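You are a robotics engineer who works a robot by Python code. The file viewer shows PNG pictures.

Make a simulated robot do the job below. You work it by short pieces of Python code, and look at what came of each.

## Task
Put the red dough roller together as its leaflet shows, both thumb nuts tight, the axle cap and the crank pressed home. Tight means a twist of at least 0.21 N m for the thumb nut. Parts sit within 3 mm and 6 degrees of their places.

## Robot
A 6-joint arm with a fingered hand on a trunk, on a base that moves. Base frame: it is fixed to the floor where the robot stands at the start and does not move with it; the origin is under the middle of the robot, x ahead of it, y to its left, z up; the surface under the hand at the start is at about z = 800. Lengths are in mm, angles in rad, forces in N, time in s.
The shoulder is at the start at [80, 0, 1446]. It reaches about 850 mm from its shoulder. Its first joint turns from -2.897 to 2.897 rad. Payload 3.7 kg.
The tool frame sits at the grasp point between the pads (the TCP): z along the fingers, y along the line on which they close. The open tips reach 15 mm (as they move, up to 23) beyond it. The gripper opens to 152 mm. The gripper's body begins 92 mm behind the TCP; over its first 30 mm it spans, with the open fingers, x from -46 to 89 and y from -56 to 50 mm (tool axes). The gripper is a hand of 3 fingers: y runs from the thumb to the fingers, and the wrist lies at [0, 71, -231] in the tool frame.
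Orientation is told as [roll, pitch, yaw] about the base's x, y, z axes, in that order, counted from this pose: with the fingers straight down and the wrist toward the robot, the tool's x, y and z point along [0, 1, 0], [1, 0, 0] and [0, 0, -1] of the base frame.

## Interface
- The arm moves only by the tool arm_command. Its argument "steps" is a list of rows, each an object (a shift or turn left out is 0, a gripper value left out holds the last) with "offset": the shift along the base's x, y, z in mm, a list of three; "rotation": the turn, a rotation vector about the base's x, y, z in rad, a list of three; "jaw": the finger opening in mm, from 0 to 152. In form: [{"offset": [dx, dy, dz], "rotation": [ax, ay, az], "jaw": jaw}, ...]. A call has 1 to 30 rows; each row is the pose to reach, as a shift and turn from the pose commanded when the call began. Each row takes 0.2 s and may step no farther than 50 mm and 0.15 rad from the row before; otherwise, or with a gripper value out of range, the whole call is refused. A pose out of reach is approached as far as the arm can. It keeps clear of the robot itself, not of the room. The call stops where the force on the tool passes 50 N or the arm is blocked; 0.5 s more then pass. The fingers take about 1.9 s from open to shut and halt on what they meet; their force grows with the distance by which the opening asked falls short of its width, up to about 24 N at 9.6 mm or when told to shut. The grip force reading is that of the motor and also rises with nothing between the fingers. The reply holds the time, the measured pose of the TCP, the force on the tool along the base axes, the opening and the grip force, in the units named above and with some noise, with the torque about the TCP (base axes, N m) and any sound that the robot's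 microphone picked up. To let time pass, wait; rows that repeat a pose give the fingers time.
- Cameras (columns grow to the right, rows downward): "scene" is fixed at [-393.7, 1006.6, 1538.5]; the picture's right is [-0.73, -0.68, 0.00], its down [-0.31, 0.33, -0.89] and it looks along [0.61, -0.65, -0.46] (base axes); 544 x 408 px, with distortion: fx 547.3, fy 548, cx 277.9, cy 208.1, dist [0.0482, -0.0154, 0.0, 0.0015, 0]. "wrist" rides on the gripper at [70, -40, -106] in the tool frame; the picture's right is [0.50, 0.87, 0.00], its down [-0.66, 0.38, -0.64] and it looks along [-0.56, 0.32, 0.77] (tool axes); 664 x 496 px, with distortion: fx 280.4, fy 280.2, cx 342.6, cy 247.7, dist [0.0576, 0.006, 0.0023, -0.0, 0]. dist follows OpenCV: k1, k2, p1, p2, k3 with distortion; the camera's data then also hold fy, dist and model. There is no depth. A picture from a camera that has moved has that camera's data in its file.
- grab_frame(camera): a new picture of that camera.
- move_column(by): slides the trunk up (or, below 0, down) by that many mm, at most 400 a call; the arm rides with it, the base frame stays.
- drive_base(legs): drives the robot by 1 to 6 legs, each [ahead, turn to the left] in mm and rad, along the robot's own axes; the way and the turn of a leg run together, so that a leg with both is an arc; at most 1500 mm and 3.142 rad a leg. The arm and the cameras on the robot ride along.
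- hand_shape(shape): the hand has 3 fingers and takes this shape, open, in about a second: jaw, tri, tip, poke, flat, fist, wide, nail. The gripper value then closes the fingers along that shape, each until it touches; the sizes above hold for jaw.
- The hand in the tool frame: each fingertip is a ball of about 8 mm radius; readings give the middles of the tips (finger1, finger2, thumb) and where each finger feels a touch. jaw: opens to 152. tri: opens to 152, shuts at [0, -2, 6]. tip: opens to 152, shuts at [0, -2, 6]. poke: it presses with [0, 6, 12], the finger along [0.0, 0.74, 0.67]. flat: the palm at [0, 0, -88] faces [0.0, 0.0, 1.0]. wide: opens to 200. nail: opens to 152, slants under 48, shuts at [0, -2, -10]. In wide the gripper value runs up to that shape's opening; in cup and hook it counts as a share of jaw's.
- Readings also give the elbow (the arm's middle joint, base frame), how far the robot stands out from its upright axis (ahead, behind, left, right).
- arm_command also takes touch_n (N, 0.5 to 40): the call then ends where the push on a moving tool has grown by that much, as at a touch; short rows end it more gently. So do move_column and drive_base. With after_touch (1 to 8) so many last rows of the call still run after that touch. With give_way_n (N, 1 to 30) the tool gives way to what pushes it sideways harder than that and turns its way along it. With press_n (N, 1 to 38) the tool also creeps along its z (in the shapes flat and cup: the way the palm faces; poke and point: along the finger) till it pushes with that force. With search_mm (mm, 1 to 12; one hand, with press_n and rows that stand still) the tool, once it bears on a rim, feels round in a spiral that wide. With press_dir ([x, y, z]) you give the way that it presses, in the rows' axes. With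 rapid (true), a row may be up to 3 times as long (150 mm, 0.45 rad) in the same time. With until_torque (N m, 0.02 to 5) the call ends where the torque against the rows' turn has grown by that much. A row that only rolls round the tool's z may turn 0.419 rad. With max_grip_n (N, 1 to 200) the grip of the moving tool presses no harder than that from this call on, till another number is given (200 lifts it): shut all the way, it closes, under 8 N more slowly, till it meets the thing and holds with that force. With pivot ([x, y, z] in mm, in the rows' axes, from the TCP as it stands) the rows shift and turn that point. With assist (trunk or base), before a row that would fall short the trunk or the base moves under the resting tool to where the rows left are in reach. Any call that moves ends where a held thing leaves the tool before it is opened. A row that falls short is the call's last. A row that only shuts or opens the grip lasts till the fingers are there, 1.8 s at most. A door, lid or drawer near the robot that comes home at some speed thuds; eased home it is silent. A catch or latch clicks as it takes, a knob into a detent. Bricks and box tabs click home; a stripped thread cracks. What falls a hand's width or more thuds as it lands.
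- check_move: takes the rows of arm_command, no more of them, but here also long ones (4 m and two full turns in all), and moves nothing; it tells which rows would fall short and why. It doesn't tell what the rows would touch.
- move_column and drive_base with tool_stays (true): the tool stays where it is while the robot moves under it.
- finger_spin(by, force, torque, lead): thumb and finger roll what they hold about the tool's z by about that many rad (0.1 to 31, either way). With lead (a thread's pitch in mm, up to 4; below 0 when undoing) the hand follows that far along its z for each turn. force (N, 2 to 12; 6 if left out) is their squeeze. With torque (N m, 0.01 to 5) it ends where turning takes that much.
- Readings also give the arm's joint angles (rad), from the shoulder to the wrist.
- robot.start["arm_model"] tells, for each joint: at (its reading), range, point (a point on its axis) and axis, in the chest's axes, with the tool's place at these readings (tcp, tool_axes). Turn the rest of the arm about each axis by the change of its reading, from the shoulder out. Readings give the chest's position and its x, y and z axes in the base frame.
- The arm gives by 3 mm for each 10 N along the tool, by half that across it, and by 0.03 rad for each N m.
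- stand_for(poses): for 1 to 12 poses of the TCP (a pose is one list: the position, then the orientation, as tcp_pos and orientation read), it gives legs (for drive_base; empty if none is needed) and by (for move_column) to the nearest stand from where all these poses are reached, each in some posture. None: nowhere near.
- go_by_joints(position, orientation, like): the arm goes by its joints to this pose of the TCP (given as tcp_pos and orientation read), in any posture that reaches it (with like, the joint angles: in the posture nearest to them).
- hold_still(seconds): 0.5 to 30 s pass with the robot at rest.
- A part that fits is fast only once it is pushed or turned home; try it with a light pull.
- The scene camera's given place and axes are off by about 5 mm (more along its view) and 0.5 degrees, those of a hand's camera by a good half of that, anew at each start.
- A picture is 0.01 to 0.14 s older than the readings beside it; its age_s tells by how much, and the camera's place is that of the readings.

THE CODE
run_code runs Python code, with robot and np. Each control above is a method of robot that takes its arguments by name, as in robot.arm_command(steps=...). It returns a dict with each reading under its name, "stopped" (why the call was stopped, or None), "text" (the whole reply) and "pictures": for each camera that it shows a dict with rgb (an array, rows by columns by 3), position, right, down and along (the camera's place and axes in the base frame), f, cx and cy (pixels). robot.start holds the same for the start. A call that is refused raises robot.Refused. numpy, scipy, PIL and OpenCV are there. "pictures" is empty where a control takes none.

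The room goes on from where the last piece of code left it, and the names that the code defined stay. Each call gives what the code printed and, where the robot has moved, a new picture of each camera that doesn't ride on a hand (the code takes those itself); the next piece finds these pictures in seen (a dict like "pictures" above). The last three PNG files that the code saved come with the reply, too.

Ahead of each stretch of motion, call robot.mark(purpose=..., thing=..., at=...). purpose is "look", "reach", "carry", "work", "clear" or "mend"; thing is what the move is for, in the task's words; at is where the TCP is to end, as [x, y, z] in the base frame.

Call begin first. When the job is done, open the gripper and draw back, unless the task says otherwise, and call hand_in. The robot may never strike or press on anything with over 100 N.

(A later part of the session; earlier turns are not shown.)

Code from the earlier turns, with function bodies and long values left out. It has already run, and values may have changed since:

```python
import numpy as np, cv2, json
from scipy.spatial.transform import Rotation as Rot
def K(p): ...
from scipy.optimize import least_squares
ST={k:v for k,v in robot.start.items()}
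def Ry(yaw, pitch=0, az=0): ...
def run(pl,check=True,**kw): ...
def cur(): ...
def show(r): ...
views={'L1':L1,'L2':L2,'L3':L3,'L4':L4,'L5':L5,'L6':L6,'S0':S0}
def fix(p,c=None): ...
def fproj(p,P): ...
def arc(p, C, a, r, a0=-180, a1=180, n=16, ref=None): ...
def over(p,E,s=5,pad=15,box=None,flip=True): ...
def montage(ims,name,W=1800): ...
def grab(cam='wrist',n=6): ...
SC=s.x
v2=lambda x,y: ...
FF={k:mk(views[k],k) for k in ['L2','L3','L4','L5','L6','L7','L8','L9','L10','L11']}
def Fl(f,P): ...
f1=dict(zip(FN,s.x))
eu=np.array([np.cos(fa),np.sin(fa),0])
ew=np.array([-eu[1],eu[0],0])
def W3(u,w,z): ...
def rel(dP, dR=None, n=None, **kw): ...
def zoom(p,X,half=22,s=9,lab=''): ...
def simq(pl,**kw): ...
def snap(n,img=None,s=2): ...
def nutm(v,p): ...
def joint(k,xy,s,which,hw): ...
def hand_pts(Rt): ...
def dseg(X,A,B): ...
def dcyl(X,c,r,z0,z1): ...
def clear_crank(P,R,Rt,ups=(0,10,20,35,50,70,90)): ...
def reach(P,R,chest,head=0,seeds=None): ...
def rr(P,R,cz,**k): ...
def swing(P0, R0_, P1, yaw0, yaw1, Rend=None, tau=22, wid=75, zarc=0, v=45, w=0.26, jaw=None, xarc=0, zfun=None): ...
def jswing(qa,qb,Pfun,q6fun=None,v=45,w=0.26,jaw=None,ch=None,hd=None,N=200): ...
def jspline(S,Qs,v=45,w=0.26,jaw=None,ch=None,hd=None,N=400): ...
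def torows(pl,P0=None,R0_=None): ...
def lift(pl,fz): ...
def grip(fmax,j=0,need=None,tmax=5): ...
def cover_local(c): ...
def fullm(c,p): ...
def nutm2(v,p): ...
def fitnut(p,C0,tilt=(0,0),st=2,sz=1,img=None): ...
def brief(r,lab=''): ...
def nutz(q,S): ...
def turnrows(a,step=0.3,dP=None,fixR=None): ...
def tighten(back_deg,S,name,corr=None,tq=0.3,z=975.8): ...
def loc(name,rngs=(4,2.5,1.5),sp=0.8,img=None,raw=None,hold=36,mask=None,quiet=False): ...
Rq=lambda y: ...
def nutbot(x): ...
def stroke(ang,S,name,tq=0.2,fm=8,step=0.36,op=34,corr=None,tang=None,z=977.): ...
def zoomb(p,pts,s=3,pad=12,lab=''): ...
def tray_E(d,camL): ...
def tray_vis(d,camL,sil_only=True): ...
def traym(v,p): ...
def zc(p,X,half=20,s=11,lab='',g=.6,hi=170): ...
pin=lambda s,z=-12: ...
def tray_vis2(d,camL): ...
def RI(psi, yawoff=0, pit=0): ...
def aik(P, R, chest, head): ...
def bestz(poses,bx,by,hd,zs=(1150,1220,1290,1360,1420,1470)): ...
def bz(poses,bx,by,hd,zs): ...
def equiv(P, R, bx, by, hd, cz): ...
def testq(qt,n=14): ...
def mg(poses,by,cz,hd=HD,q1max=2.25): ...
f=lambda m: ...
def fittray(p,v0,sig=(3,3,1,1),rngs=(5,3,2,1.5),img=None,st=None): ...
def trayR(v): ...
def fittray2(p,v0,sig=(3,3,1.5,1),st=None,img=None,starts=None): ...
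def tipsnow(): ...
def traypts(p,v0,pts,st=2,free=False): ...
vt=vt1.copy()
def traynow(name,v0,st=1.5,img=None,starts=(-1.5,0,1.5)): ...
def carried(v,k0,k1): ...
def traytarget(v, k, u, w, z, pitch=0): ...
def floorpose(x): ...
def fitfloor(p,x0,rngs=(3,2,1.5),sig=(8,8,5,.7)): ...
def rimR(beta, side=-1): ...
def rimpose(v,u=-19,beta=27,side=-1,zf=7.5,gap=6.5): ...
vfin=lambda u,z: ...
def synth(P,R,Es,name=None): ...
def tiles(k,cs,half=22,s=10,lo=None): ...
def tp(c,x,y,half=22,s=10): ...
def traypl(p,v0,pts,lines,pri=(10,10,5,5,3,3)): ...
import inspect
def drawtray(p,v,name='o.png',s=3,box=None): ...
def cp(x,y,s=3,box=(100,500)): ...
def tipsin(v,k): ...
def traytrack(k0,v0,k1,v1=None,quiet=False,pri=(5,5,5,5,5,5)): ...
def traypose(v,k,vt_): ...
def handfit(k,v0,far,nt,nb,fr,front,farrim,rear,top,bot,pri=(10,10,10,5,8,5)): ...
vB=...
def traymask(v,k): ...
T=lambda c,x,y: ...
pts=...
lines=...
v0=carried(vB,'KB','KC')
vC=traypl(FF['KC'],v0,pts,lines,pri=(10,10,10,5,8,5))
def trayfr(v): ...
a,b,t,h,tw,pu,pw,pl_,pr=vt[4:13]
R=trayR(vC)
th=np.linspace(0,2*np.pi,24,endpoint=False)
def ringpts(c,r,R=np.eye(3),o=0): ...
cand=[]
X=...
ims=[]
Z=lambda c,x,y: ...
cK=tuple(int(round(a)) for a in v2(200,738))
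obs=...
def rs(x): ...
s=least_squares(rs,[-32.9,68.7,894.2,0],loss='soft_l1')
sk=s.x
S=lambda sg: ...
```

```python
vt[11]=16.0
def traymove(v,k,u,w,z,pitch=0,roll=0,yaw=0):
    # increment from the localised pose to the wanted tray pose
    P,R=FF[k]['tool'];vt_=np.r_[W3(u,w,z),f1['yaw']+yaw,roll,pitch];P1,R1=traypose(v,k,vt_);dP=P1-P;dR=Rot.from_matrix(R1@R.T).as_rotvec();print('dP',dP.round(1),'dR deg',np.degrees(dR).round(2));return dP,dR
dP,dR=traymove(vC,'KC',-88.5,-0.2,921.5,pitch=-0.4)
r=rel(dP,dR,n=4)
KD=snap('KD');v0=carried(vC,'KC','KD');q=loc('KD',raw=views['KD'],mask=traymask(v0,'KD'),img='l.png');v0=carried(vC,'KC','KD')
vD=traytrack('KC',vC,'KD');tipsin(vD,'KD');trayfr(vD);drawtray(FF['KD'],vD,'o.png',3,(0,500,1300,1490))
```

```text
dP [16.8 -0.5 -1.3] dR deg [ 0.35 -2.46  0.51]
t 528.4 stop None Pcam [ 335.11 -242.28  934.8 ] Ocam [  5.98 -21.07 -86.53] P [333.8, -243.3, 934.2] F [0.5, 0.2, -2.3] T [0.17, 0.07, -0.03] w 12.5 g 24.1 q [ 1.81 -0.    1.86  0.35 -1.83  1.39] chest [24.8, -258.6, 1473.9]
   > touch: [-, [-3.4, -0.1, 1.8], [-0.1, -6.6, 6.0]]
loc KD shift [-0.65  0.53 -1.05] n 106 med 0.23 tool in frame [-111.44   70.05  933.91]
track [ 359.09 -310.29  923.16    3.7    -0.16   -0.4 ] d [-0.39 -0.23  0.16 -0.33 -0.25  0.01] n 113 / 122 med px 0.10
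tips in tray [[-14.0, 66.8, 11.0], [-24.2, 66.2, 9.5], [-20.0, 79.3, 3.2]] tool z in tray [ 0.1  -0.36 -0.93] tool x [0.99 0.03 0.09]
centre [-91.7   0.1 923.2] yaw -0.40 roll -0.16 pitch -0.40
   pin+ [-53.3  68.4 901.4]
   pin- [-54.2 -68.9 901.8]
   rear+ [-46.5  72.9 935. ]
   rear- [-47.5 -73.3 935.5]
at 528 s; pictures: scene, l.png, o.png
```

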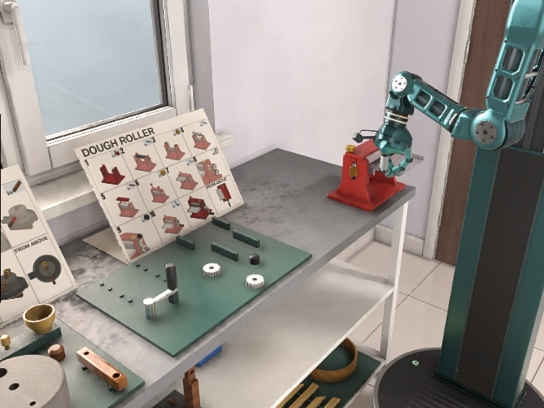

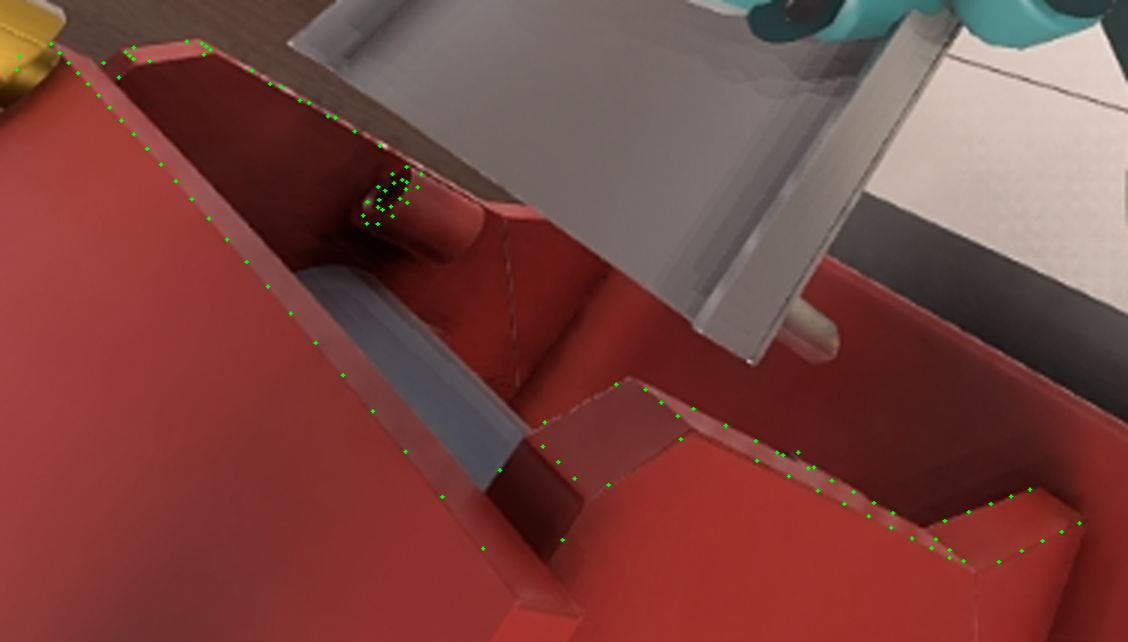

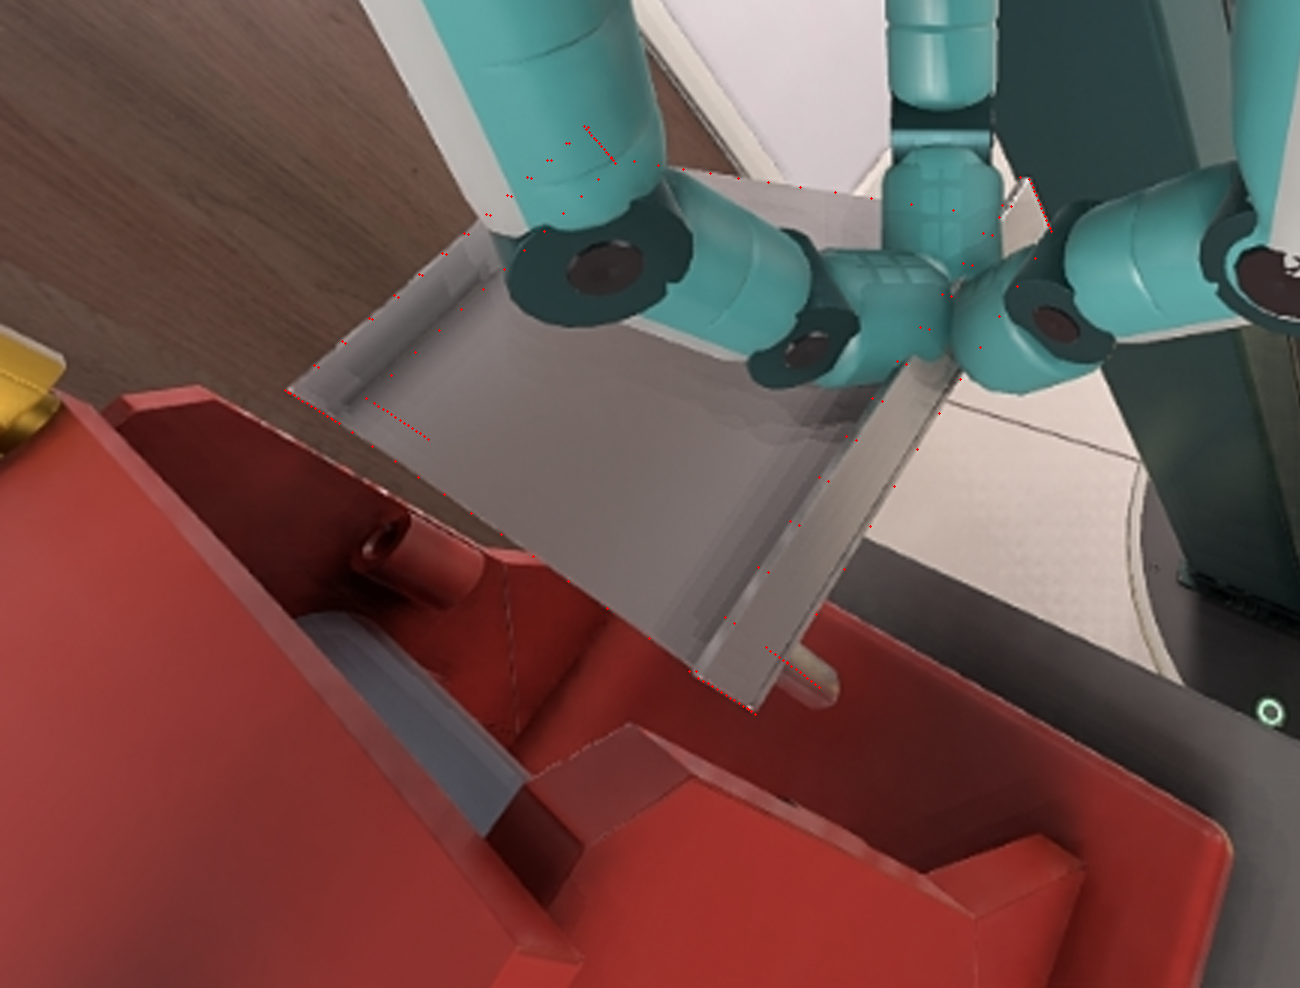

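```python
dP,dR=traymove(vD,'KD',-70.0,-0.2,920.5,pitch=-0.3)
r=rel(dP,dR,n=5,touch_n=2.5)
def remeasure(k0,v,k1,img='o.png'):
    snap(k1);v0=carried(v,k0,k1);loc(k1,raw=views[k1],mask=traymask(v0,k1),img='l.png')
    v1=traytrack(k0,v,k1);tipsin(v1,k1);trayfr(v1);drawtray(FF[k1],v1,img,3,(0,500,1300,1490));return v1
vE=remeasure('KD',vD,'KE')
```

```text
dP [21.2  1.1 -2.4] dR deg [0.16 0.11 0.4 ]
t 530.4 stop None Pcam [ 356.5  -243.27  931.02] Ocam [  6.02 -21.18 -86.52] P [355.0, -242.6, 930.7] F [-0.1, -0.6, -2.4] T [0.15, 0.02, 0.02] w 12.5 g 24.1 q [ 1.8   0.05  1.78  0.35 -1.81  1.39] chest [24.8, -258.5, 1473.9]
   > touch: [-, [-3.3, -0.7, 2.2], [0.6, -6.4, 5.8]]
loc KE shift [-0.62  1.27  0.51] n 53 med 0.17 tool in frame [-89.99  68.52 931.41]
track [ 380.3  -311.44  919.42    4.07   -0.63    0.02] d [-0.41 -1.21 -1.14  0.27 -0.56  0.45] n 88 / 123 med px 0.19
tips in tray [[-13.3, 67.9, 12.7], [-23.5, 67.4, 11.1], [-19.2, 80.6, 5.0]] tool z in tray [ 0.1  -0.35 -0.93] tool x [0.99 0.03 0.1 ]
centre [-70.6  -2.6 919.4] yaw -0.03 roll -0.63 pitch 0.02
   pin+ [-32.8  65.8 896.8]
   pin- [-32.9 -71.5 898.3]
   rear+ [-25.8  70.6 930.4]
   rear- [-25.9 -75.6 932. ]
at 530 s; pictures: scene, l.png, o.png
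```

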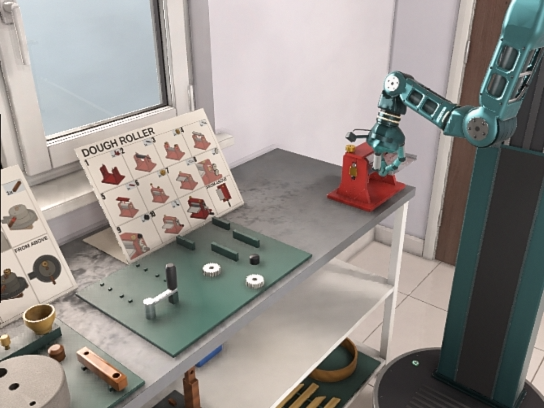

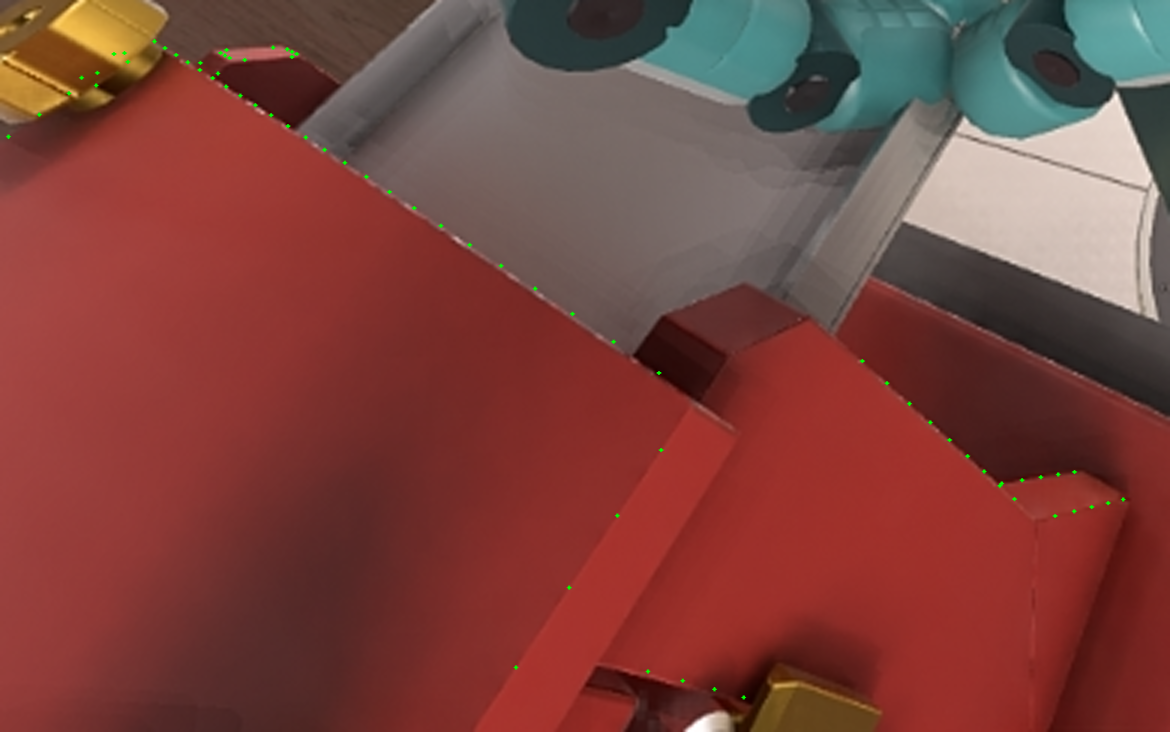

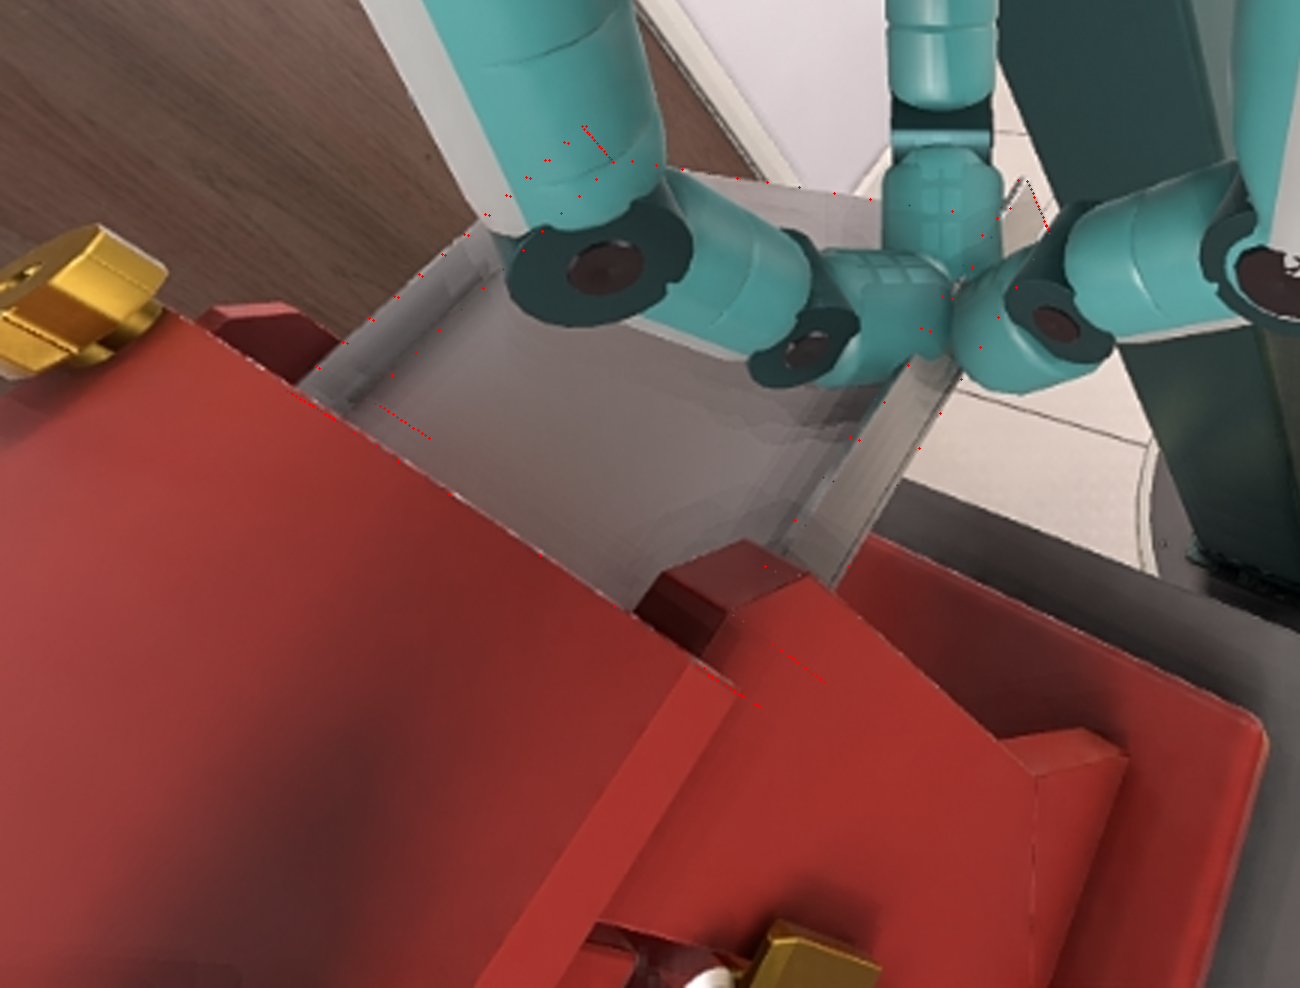

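```python
vE=carried(vD,'KD','KE');trayfr(vE)
dP,dR=traymove(vE,'KE',-70.0,-0.2,917.5,pitch=-0.2)
rows=[{'offset':(dP*[1,1,.5]).tolist(),'rotation':dR.tolist()}]+[{'offset':(dP+[0,0,-z]).tolist(),'rotation':dR.tolist()} for z in(0,3,6,10,14,18,21)]
r=robot.arm_command(steps=rows,touch_n=3.5);show(r)
snap('KF');v0=carried(vD,'KD','KF');loc('KF',raw=views['KF'],mask=traymask(v0,'KF'),img='l.png');vF=carried(vD,'KD','KF');trayfr(vF);drawtray(FF['KF'],vF,'o.png',3,(0,500,1300,1490))
```

```text
centre [-70.1  -1.4 920.6] yaw -0.31 roll -0.07 pitch -0.42
   pin+ [-31.8  67.  898.9]
   pin- [-32.5 -70.3 899.1]
   rear+ [-25.   71.4 932.6]
   rear- [-25.8 -74.8 932.7]
dP [-0.3  1.1 -2.9] dR deg [0.06 0.23 0.31]
t 532.3 stop None Pcam [ 355.63 -241.2   907.8 ] Ocam [  5.49 -20.94 -85.95] P [355.6, -241.5, 908.2] F [-0.3, 1.6, -0.3] T [0.15, 0.03, -0.02] w 12.5 g 24.8 q [ 1.79  0.05  1.69  0.35 -1.74  1.36] chest [24.9, -258.5, 1473.9]
   > touch: [-, -, [-0.5, -5.3, 5.8]]
loc KF shift [-0.43  0.77  0.14] n 55 med 0.19 tool in frame [-90.5   69.93 907.96]
centre [-70.1   0.2 896.7] yaw 0.20 roll 0.13 pitch 0.15
   pin+ [-32.6  69.  874.9]
   pin- [-32.1 -68.3 874.6]
   rear+ [-25.6  73.4 908.5]
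   rear- [-25.  -72.8 908.1]
at 532 s; pictures: scene, l.png, o.png
```

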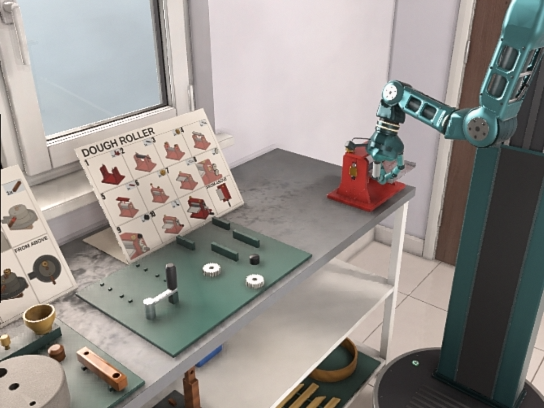

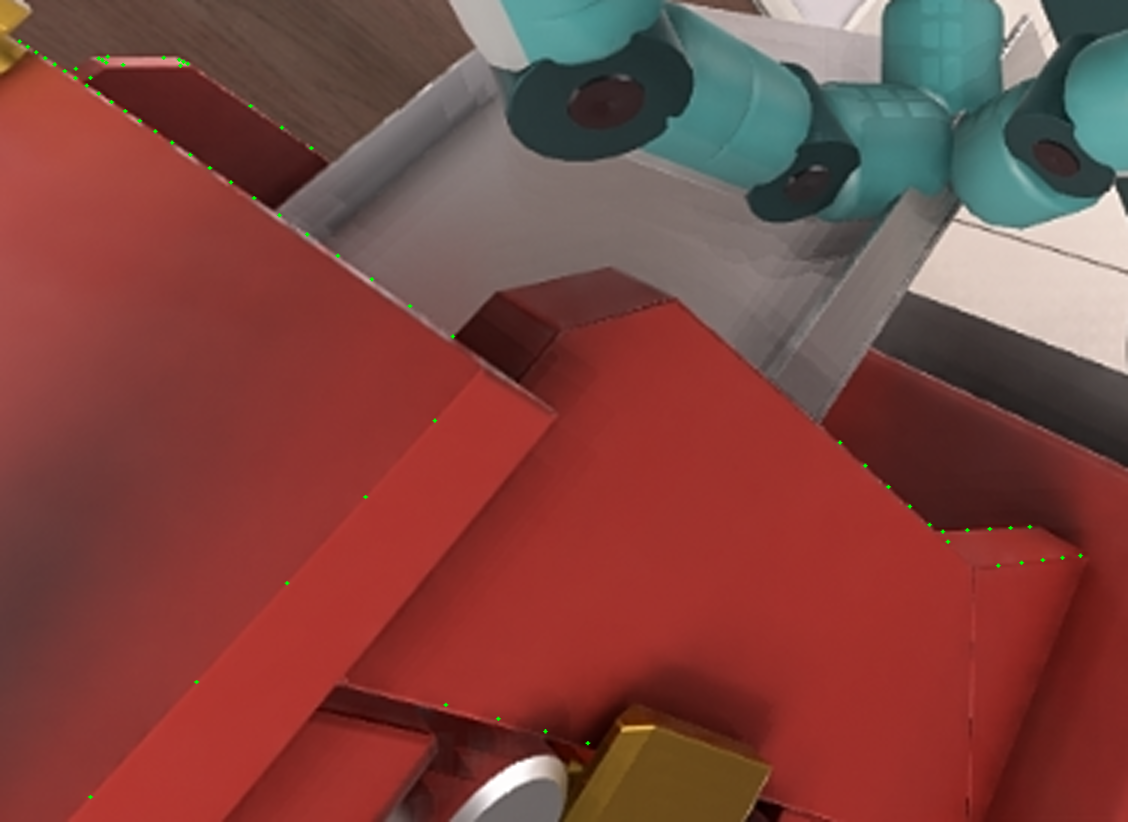

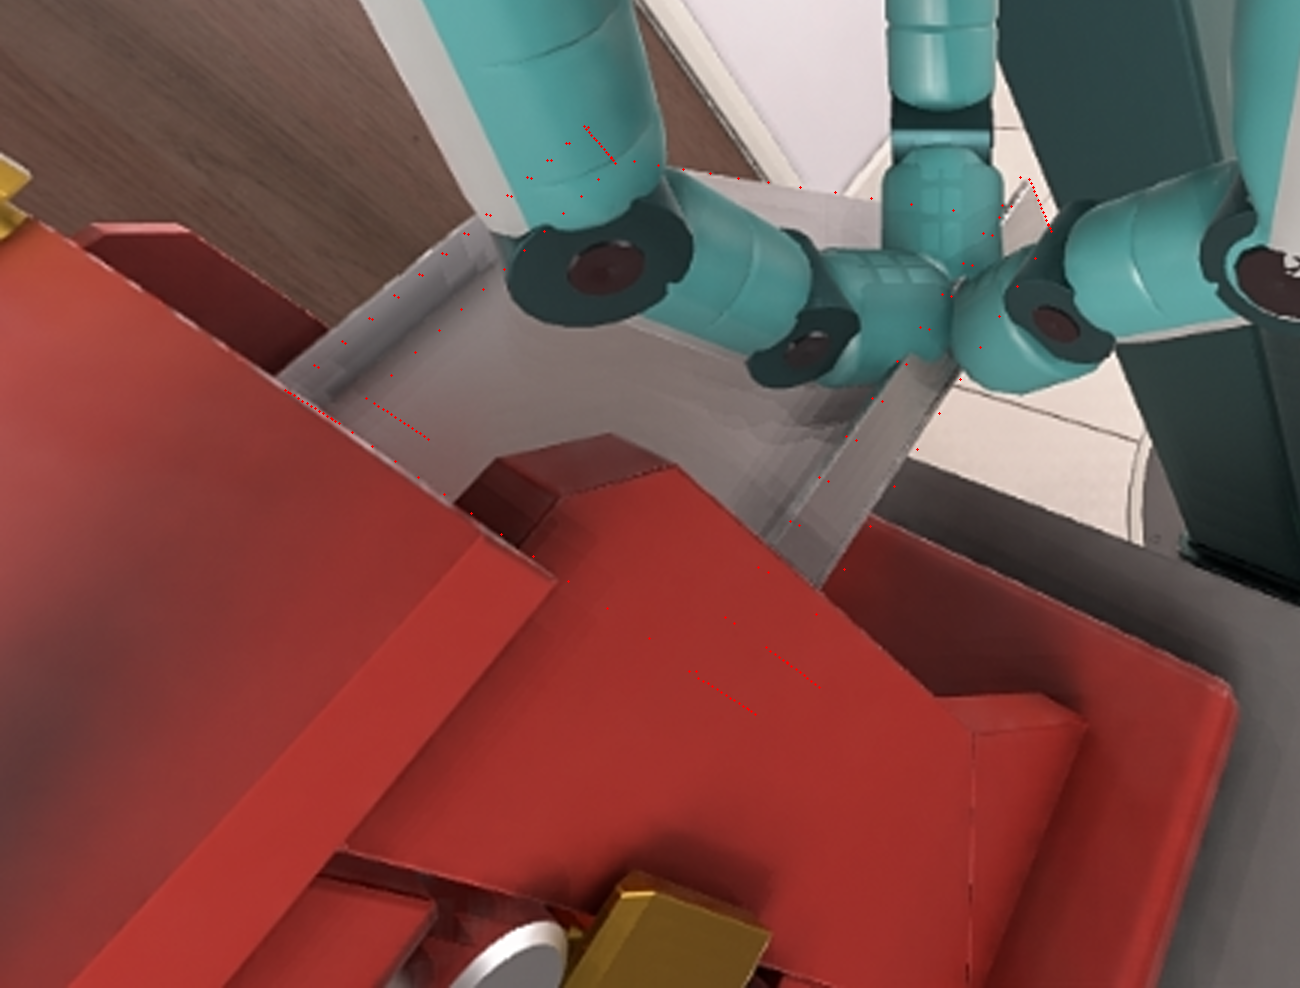

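```python
c0=lambda x,y:cp(x,y,3,(0,500))
pts={'(-a,b,h)':c0(1029,179)}
lines={('(-a,-b,0)','(-a,b,0)'):[c0(690,172),c0(800,187),c0(870,197)],('(-a,-b,h)','(a,-b,h)'):[c0(283,371),c0(460,224)],('(-a,b,-t)','(a,b,-t)'):[c0(822,586),c0(906,458)],('(-a,b-tw,h)','(a,b-tw,h)'):[c0(768,533),c0(850,428)],('(-a,b,-t)','(-a,b,h)'):[c0(1049,225)]}
vF2=traypl(FF['KF'],vF,pts,lines,pri=(1,1,3,1.5,3,4));tipsin(vF2,'KF');trayfr(vF2);drawtray(FF['KF'],vF2,'o.png',3,(0,500,1300,1490))
sc=grab('scene');p=fix(sc,SC);montage([zoom(p,W3(-50,0,890),half=50,s=9)],'m.png')
```

```text
pl [ 380.83 -308.63  898.37    4.47   -0.29   -1.73] max px 1.7 sd [0.6  0.73 0.6  0.44 0.26 0.44]
tips in tray [[-13.7, 66.8, 10.2], [-24.0, 66.3, 9.1], [-20.0, 79.4, 2.8]] tool z in tray [ 0.06 -0.35 -0.93] tool x [1.   0.03 0.06]
centre [-69.9   0.2 898.4] yaw 0.37 roll -0.29 pitch -1.73
   pin+ [-31.9  68.9 877.3]
   pin- [-31.  -68.3 878. ]
   rear+ [-25.9  73.6 911.1]
   rear- [-25.  -72.6 911.9]
at 532 s; pictures: o.png, m.png
```

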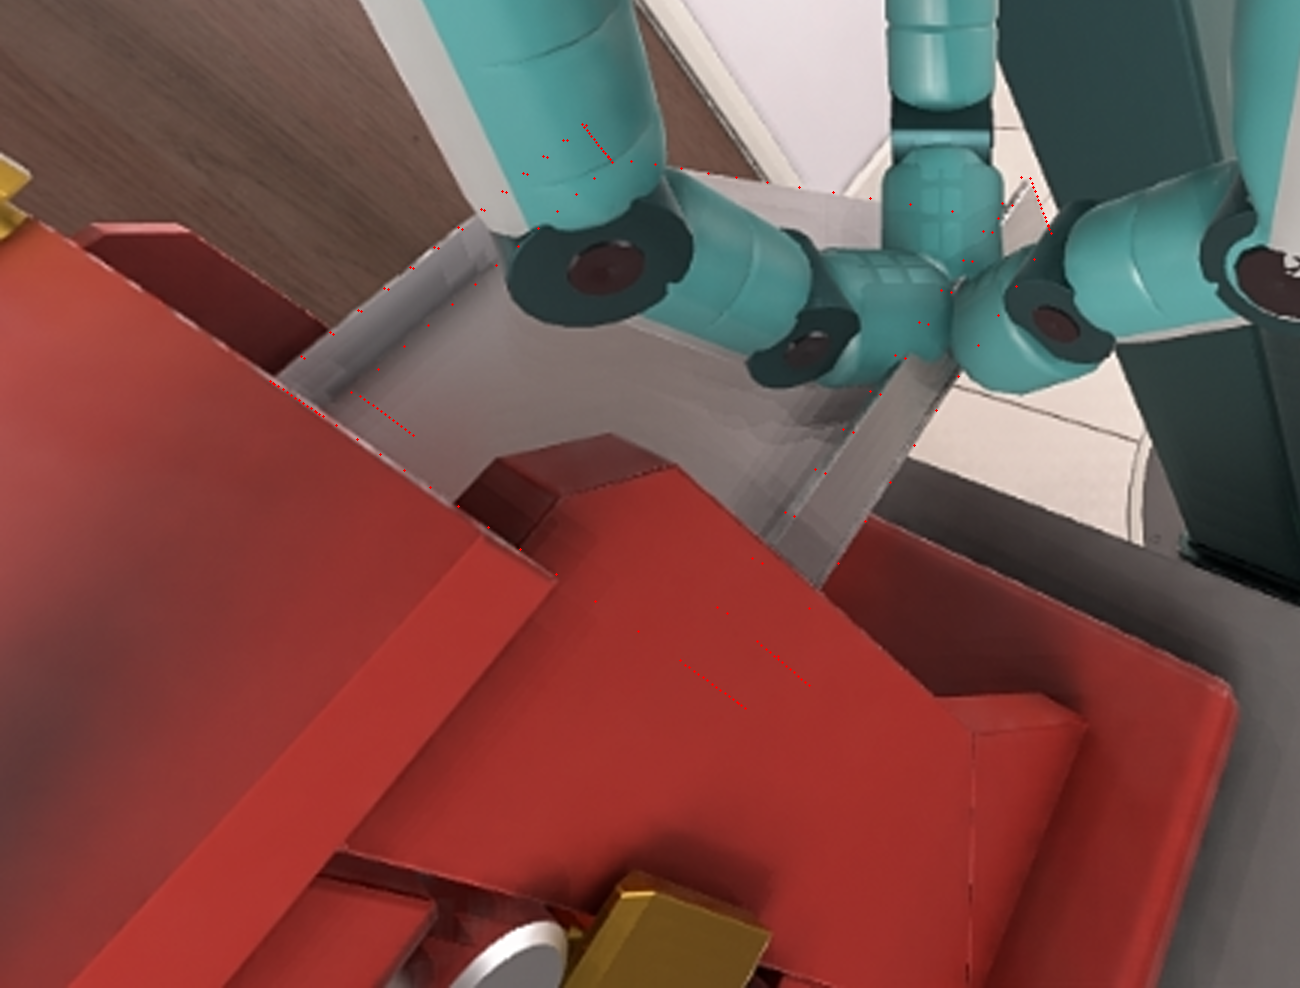

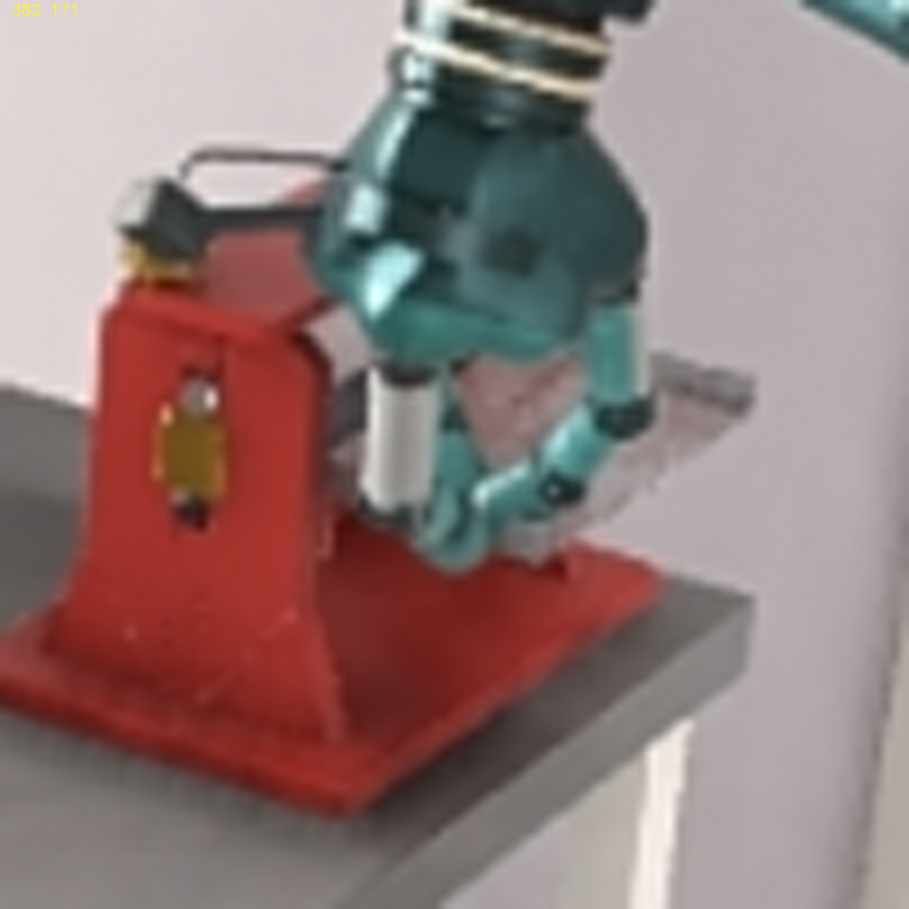

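```python
print(RI(150).round(2),eu,ew)
G1=np.array([460.6,314.5,817.5]);G2=np.array([353.4,278.5,817.5])
czs=(1100,1150,1200,1250,1300)
for nm,G in(('g2',G2),('g1',G1)):
    for yaw in(-150,-120,-90,180,150):
        print(nm,yaw,[(by,[f(mg([(G,Ry(yaw)),(G+[0,0,70],Ry(yaw))],by,cz)) for cz in czs]) for by in(-260,-200,-140,-80)])
for z in(885.3,923.6):
    for by in(-520,-560,-600,-650,-700):
        print(z,by,[f(mg([(W3(0,-104,z),RI(150)),(W3(0,-175,z),RI(150))],by,cz)) for cz in czs],[f(mg([(W3(0,-175,1080),RI(150))],by,cz)) for cz in czs])
```

```text
[[-0.5  -0.86 -0.07]
 [-0.04 -0.06  1.  ]
 [-0.87  0.5   0.  ]] [1.   0.07 0.  ] [-0.07  1.    0.  ]
g2 -150 [(-260, ['0.17', '0.20', '0.23', '0.27', '0.32']), (-200, ['0.08', '0.11', '0.14', '0.17', '0.21']), (-140, ['  . ', '0.02', '0.05', '0.07', '0.10']), (-80, ['  . ', '  . ', '  . ', '  . ', '0.00'])]
g2 -120 [(-260, ['  . ', '  . ', '  . ', '  . ', '  . ']), (-200, ['  . ', '0.00', '0.02', '0.04', '0.06']), (-140, ['  . ', '0.04', '0.07', '0.10', '0.13']), (-80, ['  . ', '0.00', '0.13', '0.17', '0.22'])]
g2 -90 [(-260, ['0.21', '0.30', '0.41', '0.50', '0.56']), (-200, ['0.06', '0.15', '0.26', '0.38', '0.52']), (-140, ['  . ', '0.03', '0.14', '0.26', '0.39']), (-80, ['  . ', '  . ', '0.03', '0.15', '0.29'])]
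g2 180 [(-260, ['0.15', '0.23', '0.33', '0.44', '0.53']), (-200, ['0.03', '0.12', '0.22', '0.34', '0.46']), (-140, ['  . ', '0.04', '0.15', '0.27', '0.41']), (-80, ['  . ', '  . ', '0.09', '0.23', '0.38'])]
g2 150 [(-260, ['  . ', '0.06', '0.15', '0.25', '  . ']), (-200, ['  . ', '  . ', '0.03', '0.13', '0.24']), (-140, ['  . ', '  . ', '  . ', '0.07', '0.18']), (-80, ['  . ', '  . ', '  . ', '0.04', '0.16'])]
g1 -150 [(-260, ['0.21', '  . ', '  . ', '  . ', '  . ']), (-200, ['0.08', '0.10', '0.12', '0.14', '  . ']), (-140, ['  . ', '0.00', '0.02', '0.03', '0.05']), (-80, ['  . ', '  . ', '  . ', '  . ', '  . '])]
g1 -120 [(-260, ['0.09', '0.10', '  . ', '  . ', '  . ']), (-200, ['0.12', '0.13', '0.16', '0.19', '  . ']), (-140, ['0.15', '0.17', '0.20', '0.24', '0.28']), (-80, ['0.18', '0.22', '0.26', '0.30', '0.35'])]
g1 -90 [(-260, ['  . ', '  . ', '  . ', '  . ', '  . ']), (-200, ['0.42', '0.50', '0.35', '  . ', '  . ']), (-140, ['0.23', '0.31', '0.41', '0.52', '0.26']), (-80, ['0.10', '0.18', '0.27', '0.38', '0.51'])]
g1 180 [(-260, ['  . ', '  . ', '  . ', '  . ', '  . ']), (-200, ['0.43', '0.50', '0.39', '  . ', '  . ']), (-140, ['0.27', '0.36', '0.46', '0.57', '0.46']), (-80, ['0.18', '0.27', '0.38', '0.44', '0.50'])]
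g1 150 [(-260, ['  . ', '  . ', '  . ', '  . ', '  . ']), (-200, ['  . ', '  . ', '  . ', '  . ', '  . ']), (-140, ['0.15', '0.22', '0.31', '0.24', '  . ']), (-80, ['0.06', '0.13', '0.22', '0.32', '0.45'])]
885.3 -520 ['0.09', '0.09', '0.09', '0.09', '  . '] ['0.09', '0.09', '0.09', '0.09', '0.09']
885.3 -560 ['0.16', '0.16', '0.16', '0.16', '0.02'] ['0.16', '0.16', '0.16', '0.16', '0.16']
885.3 -600 ['0.24', '0.24', '0.24', '0.24', '0.12'] ['0.18', '0.21', '0.24', '0.24', '0.24']
885.3 -650 ['0.34', '0.34', '0.34', '0.34', '0.21'] ['0.21', '0.25', '0.30', '0.34', '0.34']
885.3 -700 ['0.46', '0.46', '0.46', '0.46', '0.28'] ['0.23', '0.28', '0.35', '0.41', '0.46']
923.6 -520 ['0.09', '0.09', '0.09', '0.09', '0.09'] ['0.09', '0.09', '0.09', '0.09', '0.09']
923.6 -560 ['0.16', '0.16', '0.16', '0.16', '0.16'] ['0.16', '0.16', '0.16', '0.16', '0.16']
923.6 -600 ['0.24', '0.24', '0.24', '0.24', '0.24'] ['0.18', '0.21', '0.24', '0.24', '0.24']
923.6 -650 ['0.34', '0.34', '0.34', '0.34', '0.34'] ['0.21', '0.25', '0.30', '0.34', '0.34']
923.6 -700 ['0.42', '0.46', '0.46', '0.46', '0.44'] ['0.23', '0.28', '0.35', '0.41', '0.46']
at 532 s; pictures: none, as the robot has not moved
```

```python
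P,R=cur()
end=-22*eu+np.array([0,0,30.])
robot.mark(purpose='clear',thing='tray',at=(P+end).round(1).tolist())
rows=[{'offset':[0,0,1.5],'jaw':20},{'offset':[0,0,3.5],'jaw':24},{'offset':(-2*eu+[0,0,8]).tolist(),'jaw':24},{'offset':(-8*eu+[0,0,17]).tolist(),'jaw':24},{'offset':(-16*eu+[0,0,25]).tolist(),'jaw':24},{'offset':end.tolist(),'jaw':24}]
r=robot.arm_command(steps=rows);show(r)
snap('KG');loc('KG',raw=views['KG'],mask=traymask(vF2,'KG'),img='l.png',hold=0)
vfin=lambda u,z:np.r_[W3(u,0,z),f1['yaw'],0,0]
drawtray(FF['KG'],vfin(-70,899),'o.png',3,(0,500,1300,1490))
```

```text
t 534.0 stop None Pcam [ 334.07 -241.78  938.18] Ocam [  5.49 -21.07 -85.87] P [333.7, -243.0, 937.8] F [0.2, 1.0, 0.0] T [-0.01, -0.01, 0.02] w 24.6 g 0.2 q [ 1.8   0.    1.87  0.36 -1.86  1.39] chest [24.7, -258.6, 1473.9]
loc KG shift [ 0.2   0.4  -0.23] n 68 med 0.14 tool in frame [-111.4    70.5   937.92]
at 534 s; pictures: scene, l.png, o.png
```

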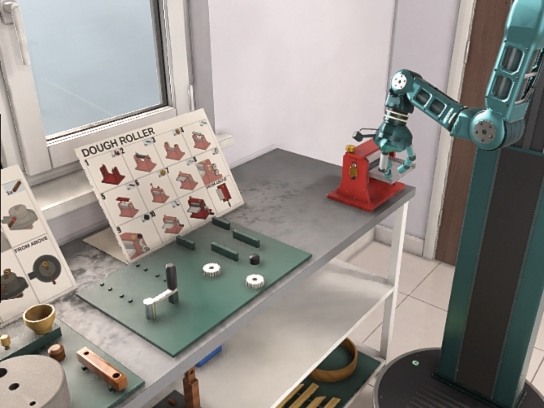

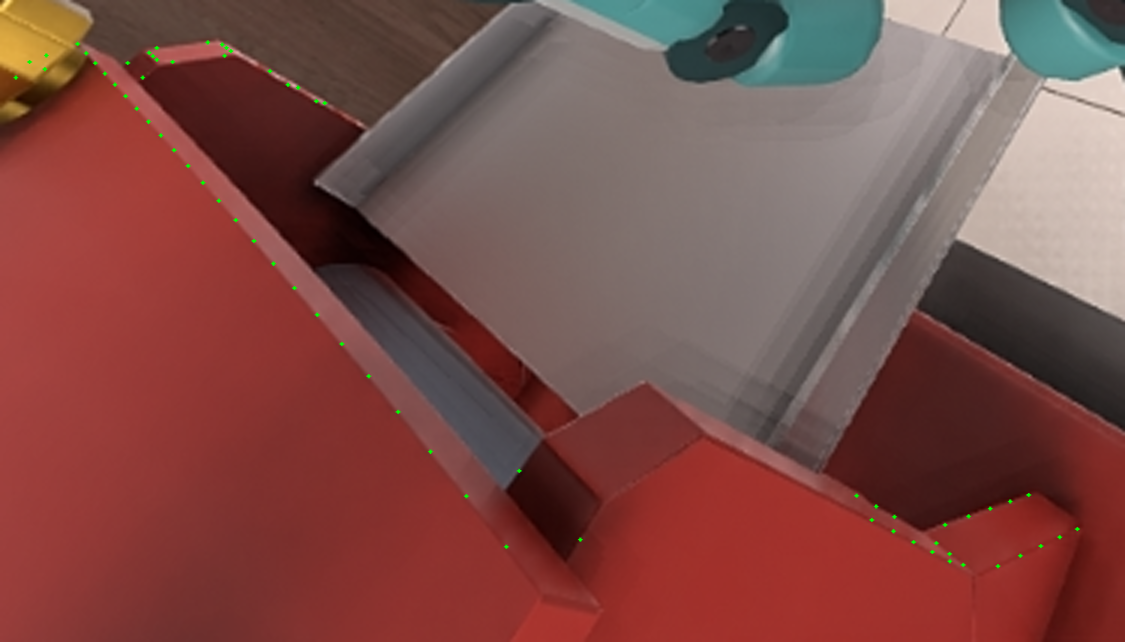

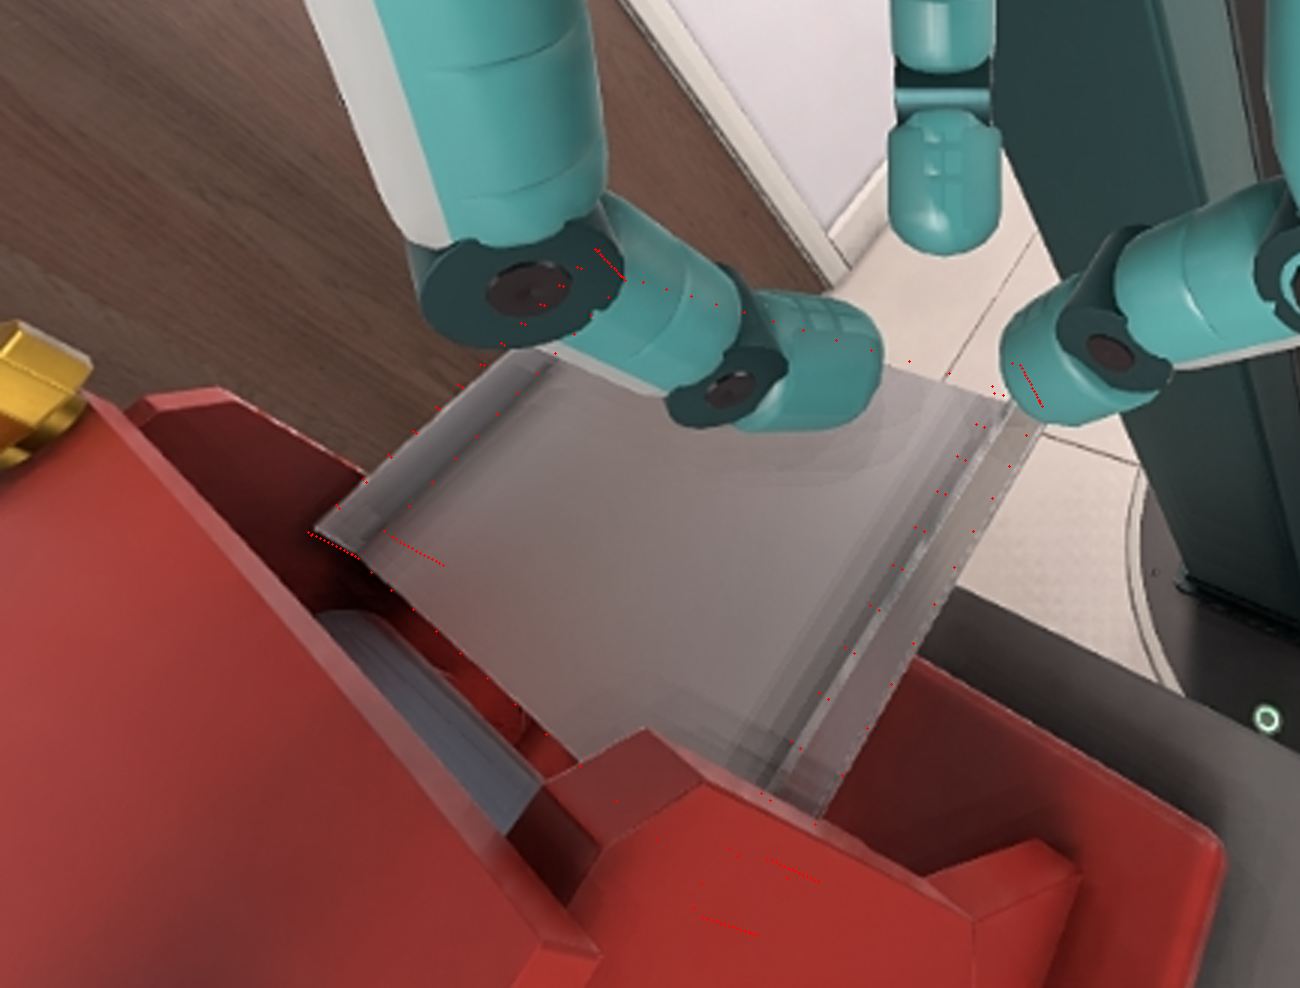

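```python
pts={'(a,-b,h)':c0(315,529)}
lines={('(-a,-b,0)','(-a,b,0)'):[c0(890,367),c0(1000,402)],('(-a,-b,h)','(a,-b,h)'):[c0(362,478),c0(500,357)],('(-a,b,-t)','(a,b,-t)'):[c0(822,816),c0(916,655),c0(1042,435)],('(-a,b,h)','(a,b,h)'):[c0(835,702),c0(925,550),c0(1002,420)],('(a,-b,-t)','(a,b,-t)'):[c0(450,638),c0(575,757)]}
vG=traypl(FF['KG'],vfin(-70,899),pts,lines,pri=(2,1,3,1.5,3,4));trayfr(vG)
P,R=cur();CZ=1240;dz=ST['chest position'][2]-CZ
tgt=G2+[0,0,62+dz]
def bez(Ps,R0_,R1,v=45,w=.135,jaw=None,rf=None,jf=0.0):
    Ps=np.array(Ps,float);n=len(Ps)-1;s=np.linspace(0,1,200)
    from math import comb
    C=sum(comb(n,i)*((1-s)**(n-i)*s**i)[:,None]*Ps[i] for i in range(n+1));rv=Rot.from_matrix(R1@R0_.T).as_rotvec();fr=s if rf is None else rf(s)
    L=np.r_[0,np.cumsum(np.maximum(np.linalg.norm(np.diff(C,axis=0),axis=1)/v,np.abs(np.diff(fr))*np.linalg.norm(rv)/w))];m=int(np.ceil(L[-1]+2));wt=np.ones(m);wt[:2]=[.35,.7];wt[-2:]=[.65,.3];ss=np.cumsum(wt)/wt.sum()*L[-1]
    return [(np.array([np.interp(x,L,C[:,i]) for i in range(3)]),Rot.from_rotvec(rv*np.interp(x,L,fr)).as_matrix()@R0_,jaw if x/L[-1]>=jf else None) for x in ss]
pl=bez([P,P+[-5,200,10],tgt+[0,-120,-70],tgt],R,Ry(-90),jaw=58,jf=.3);print(len(pl));o=simq(pl)
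print(robot.check_move(steps=torows(pl))['text'][:300])
```

```text
pl [ 380.72 -309.11  896.26    3.67   -0.28   -2.37] max px 1.5 sd [0.16 0.4  0.4  0.23 0.23 0.6 ]
centre [-70.   -0.3 896.3] yaw -0.43 roll -0.28 pitch -2.37
   pin+ [-30.9  67.9 875.7]
   pin- [-31.9 -69.4 876.4]
   rear+ [-25.2  72.5 909.5]
   rear- [-26.3 -73.7 910.2]
15
max err 0.0 qmin [ 0.79 -0.    1.28  0.36 -1.85  1.44] qmax [ 1.76  0.77  1.9   0.44 -1.49  2.52] elbow zmin [  53. -180. 1133.]
every row is in reach
fingertips at the last pose, as now bent (base frame): [[371.0, 267.0, 1107.0], [335.0, 267.0, 1107.0], [353.0, 297.0, 1107.0]]
at 534 s; pictures: scene
```

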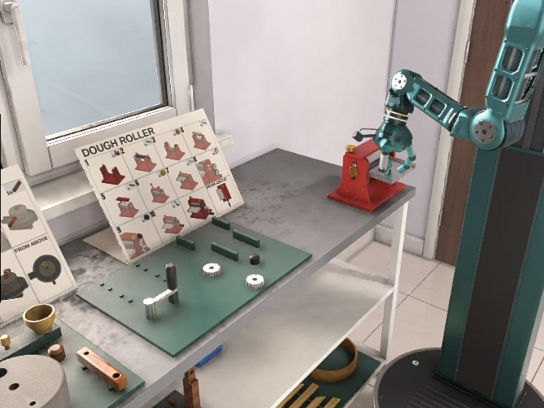

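```python
robot.mark(purpose='reach',thing='gear',at=G2.round(1).tolist())
r=run(pl)
r=robot.move_column(by=-dz);show(r)
L0=snap('L0','w.png')
```

```text
t 537.6 stop None Pcam [ 355.09  278.72 1114.61] Ocam [ -0.    -0.15 -90.  ] P [352.5, 277.4, 1113.4] F [-0.3, -0.2, 0.1] T [-0.01, 0.03, 0.03] w 58.6 g 0.1 q [ 0.79  0.77  1.28  0.44 -1.5   2.52] chest [24.4, -258.5, 1473.9]
t 540.9 stop None Pcam [353.2  279.   881.73] Ocam [ -0.01  -0.03 -89.97] P [354.4, 277.9, 880.9] F [-0.1, 0.9, 0.5] T [-0.02, -0.04, 0.0] w 58.6 g 0.1 q [ 0.79  0.77  1.27  0.44 -1.49  2.52] chest [24.4, -259.7, 1244.2]
at 541 s; pictures: scene, w.png
```

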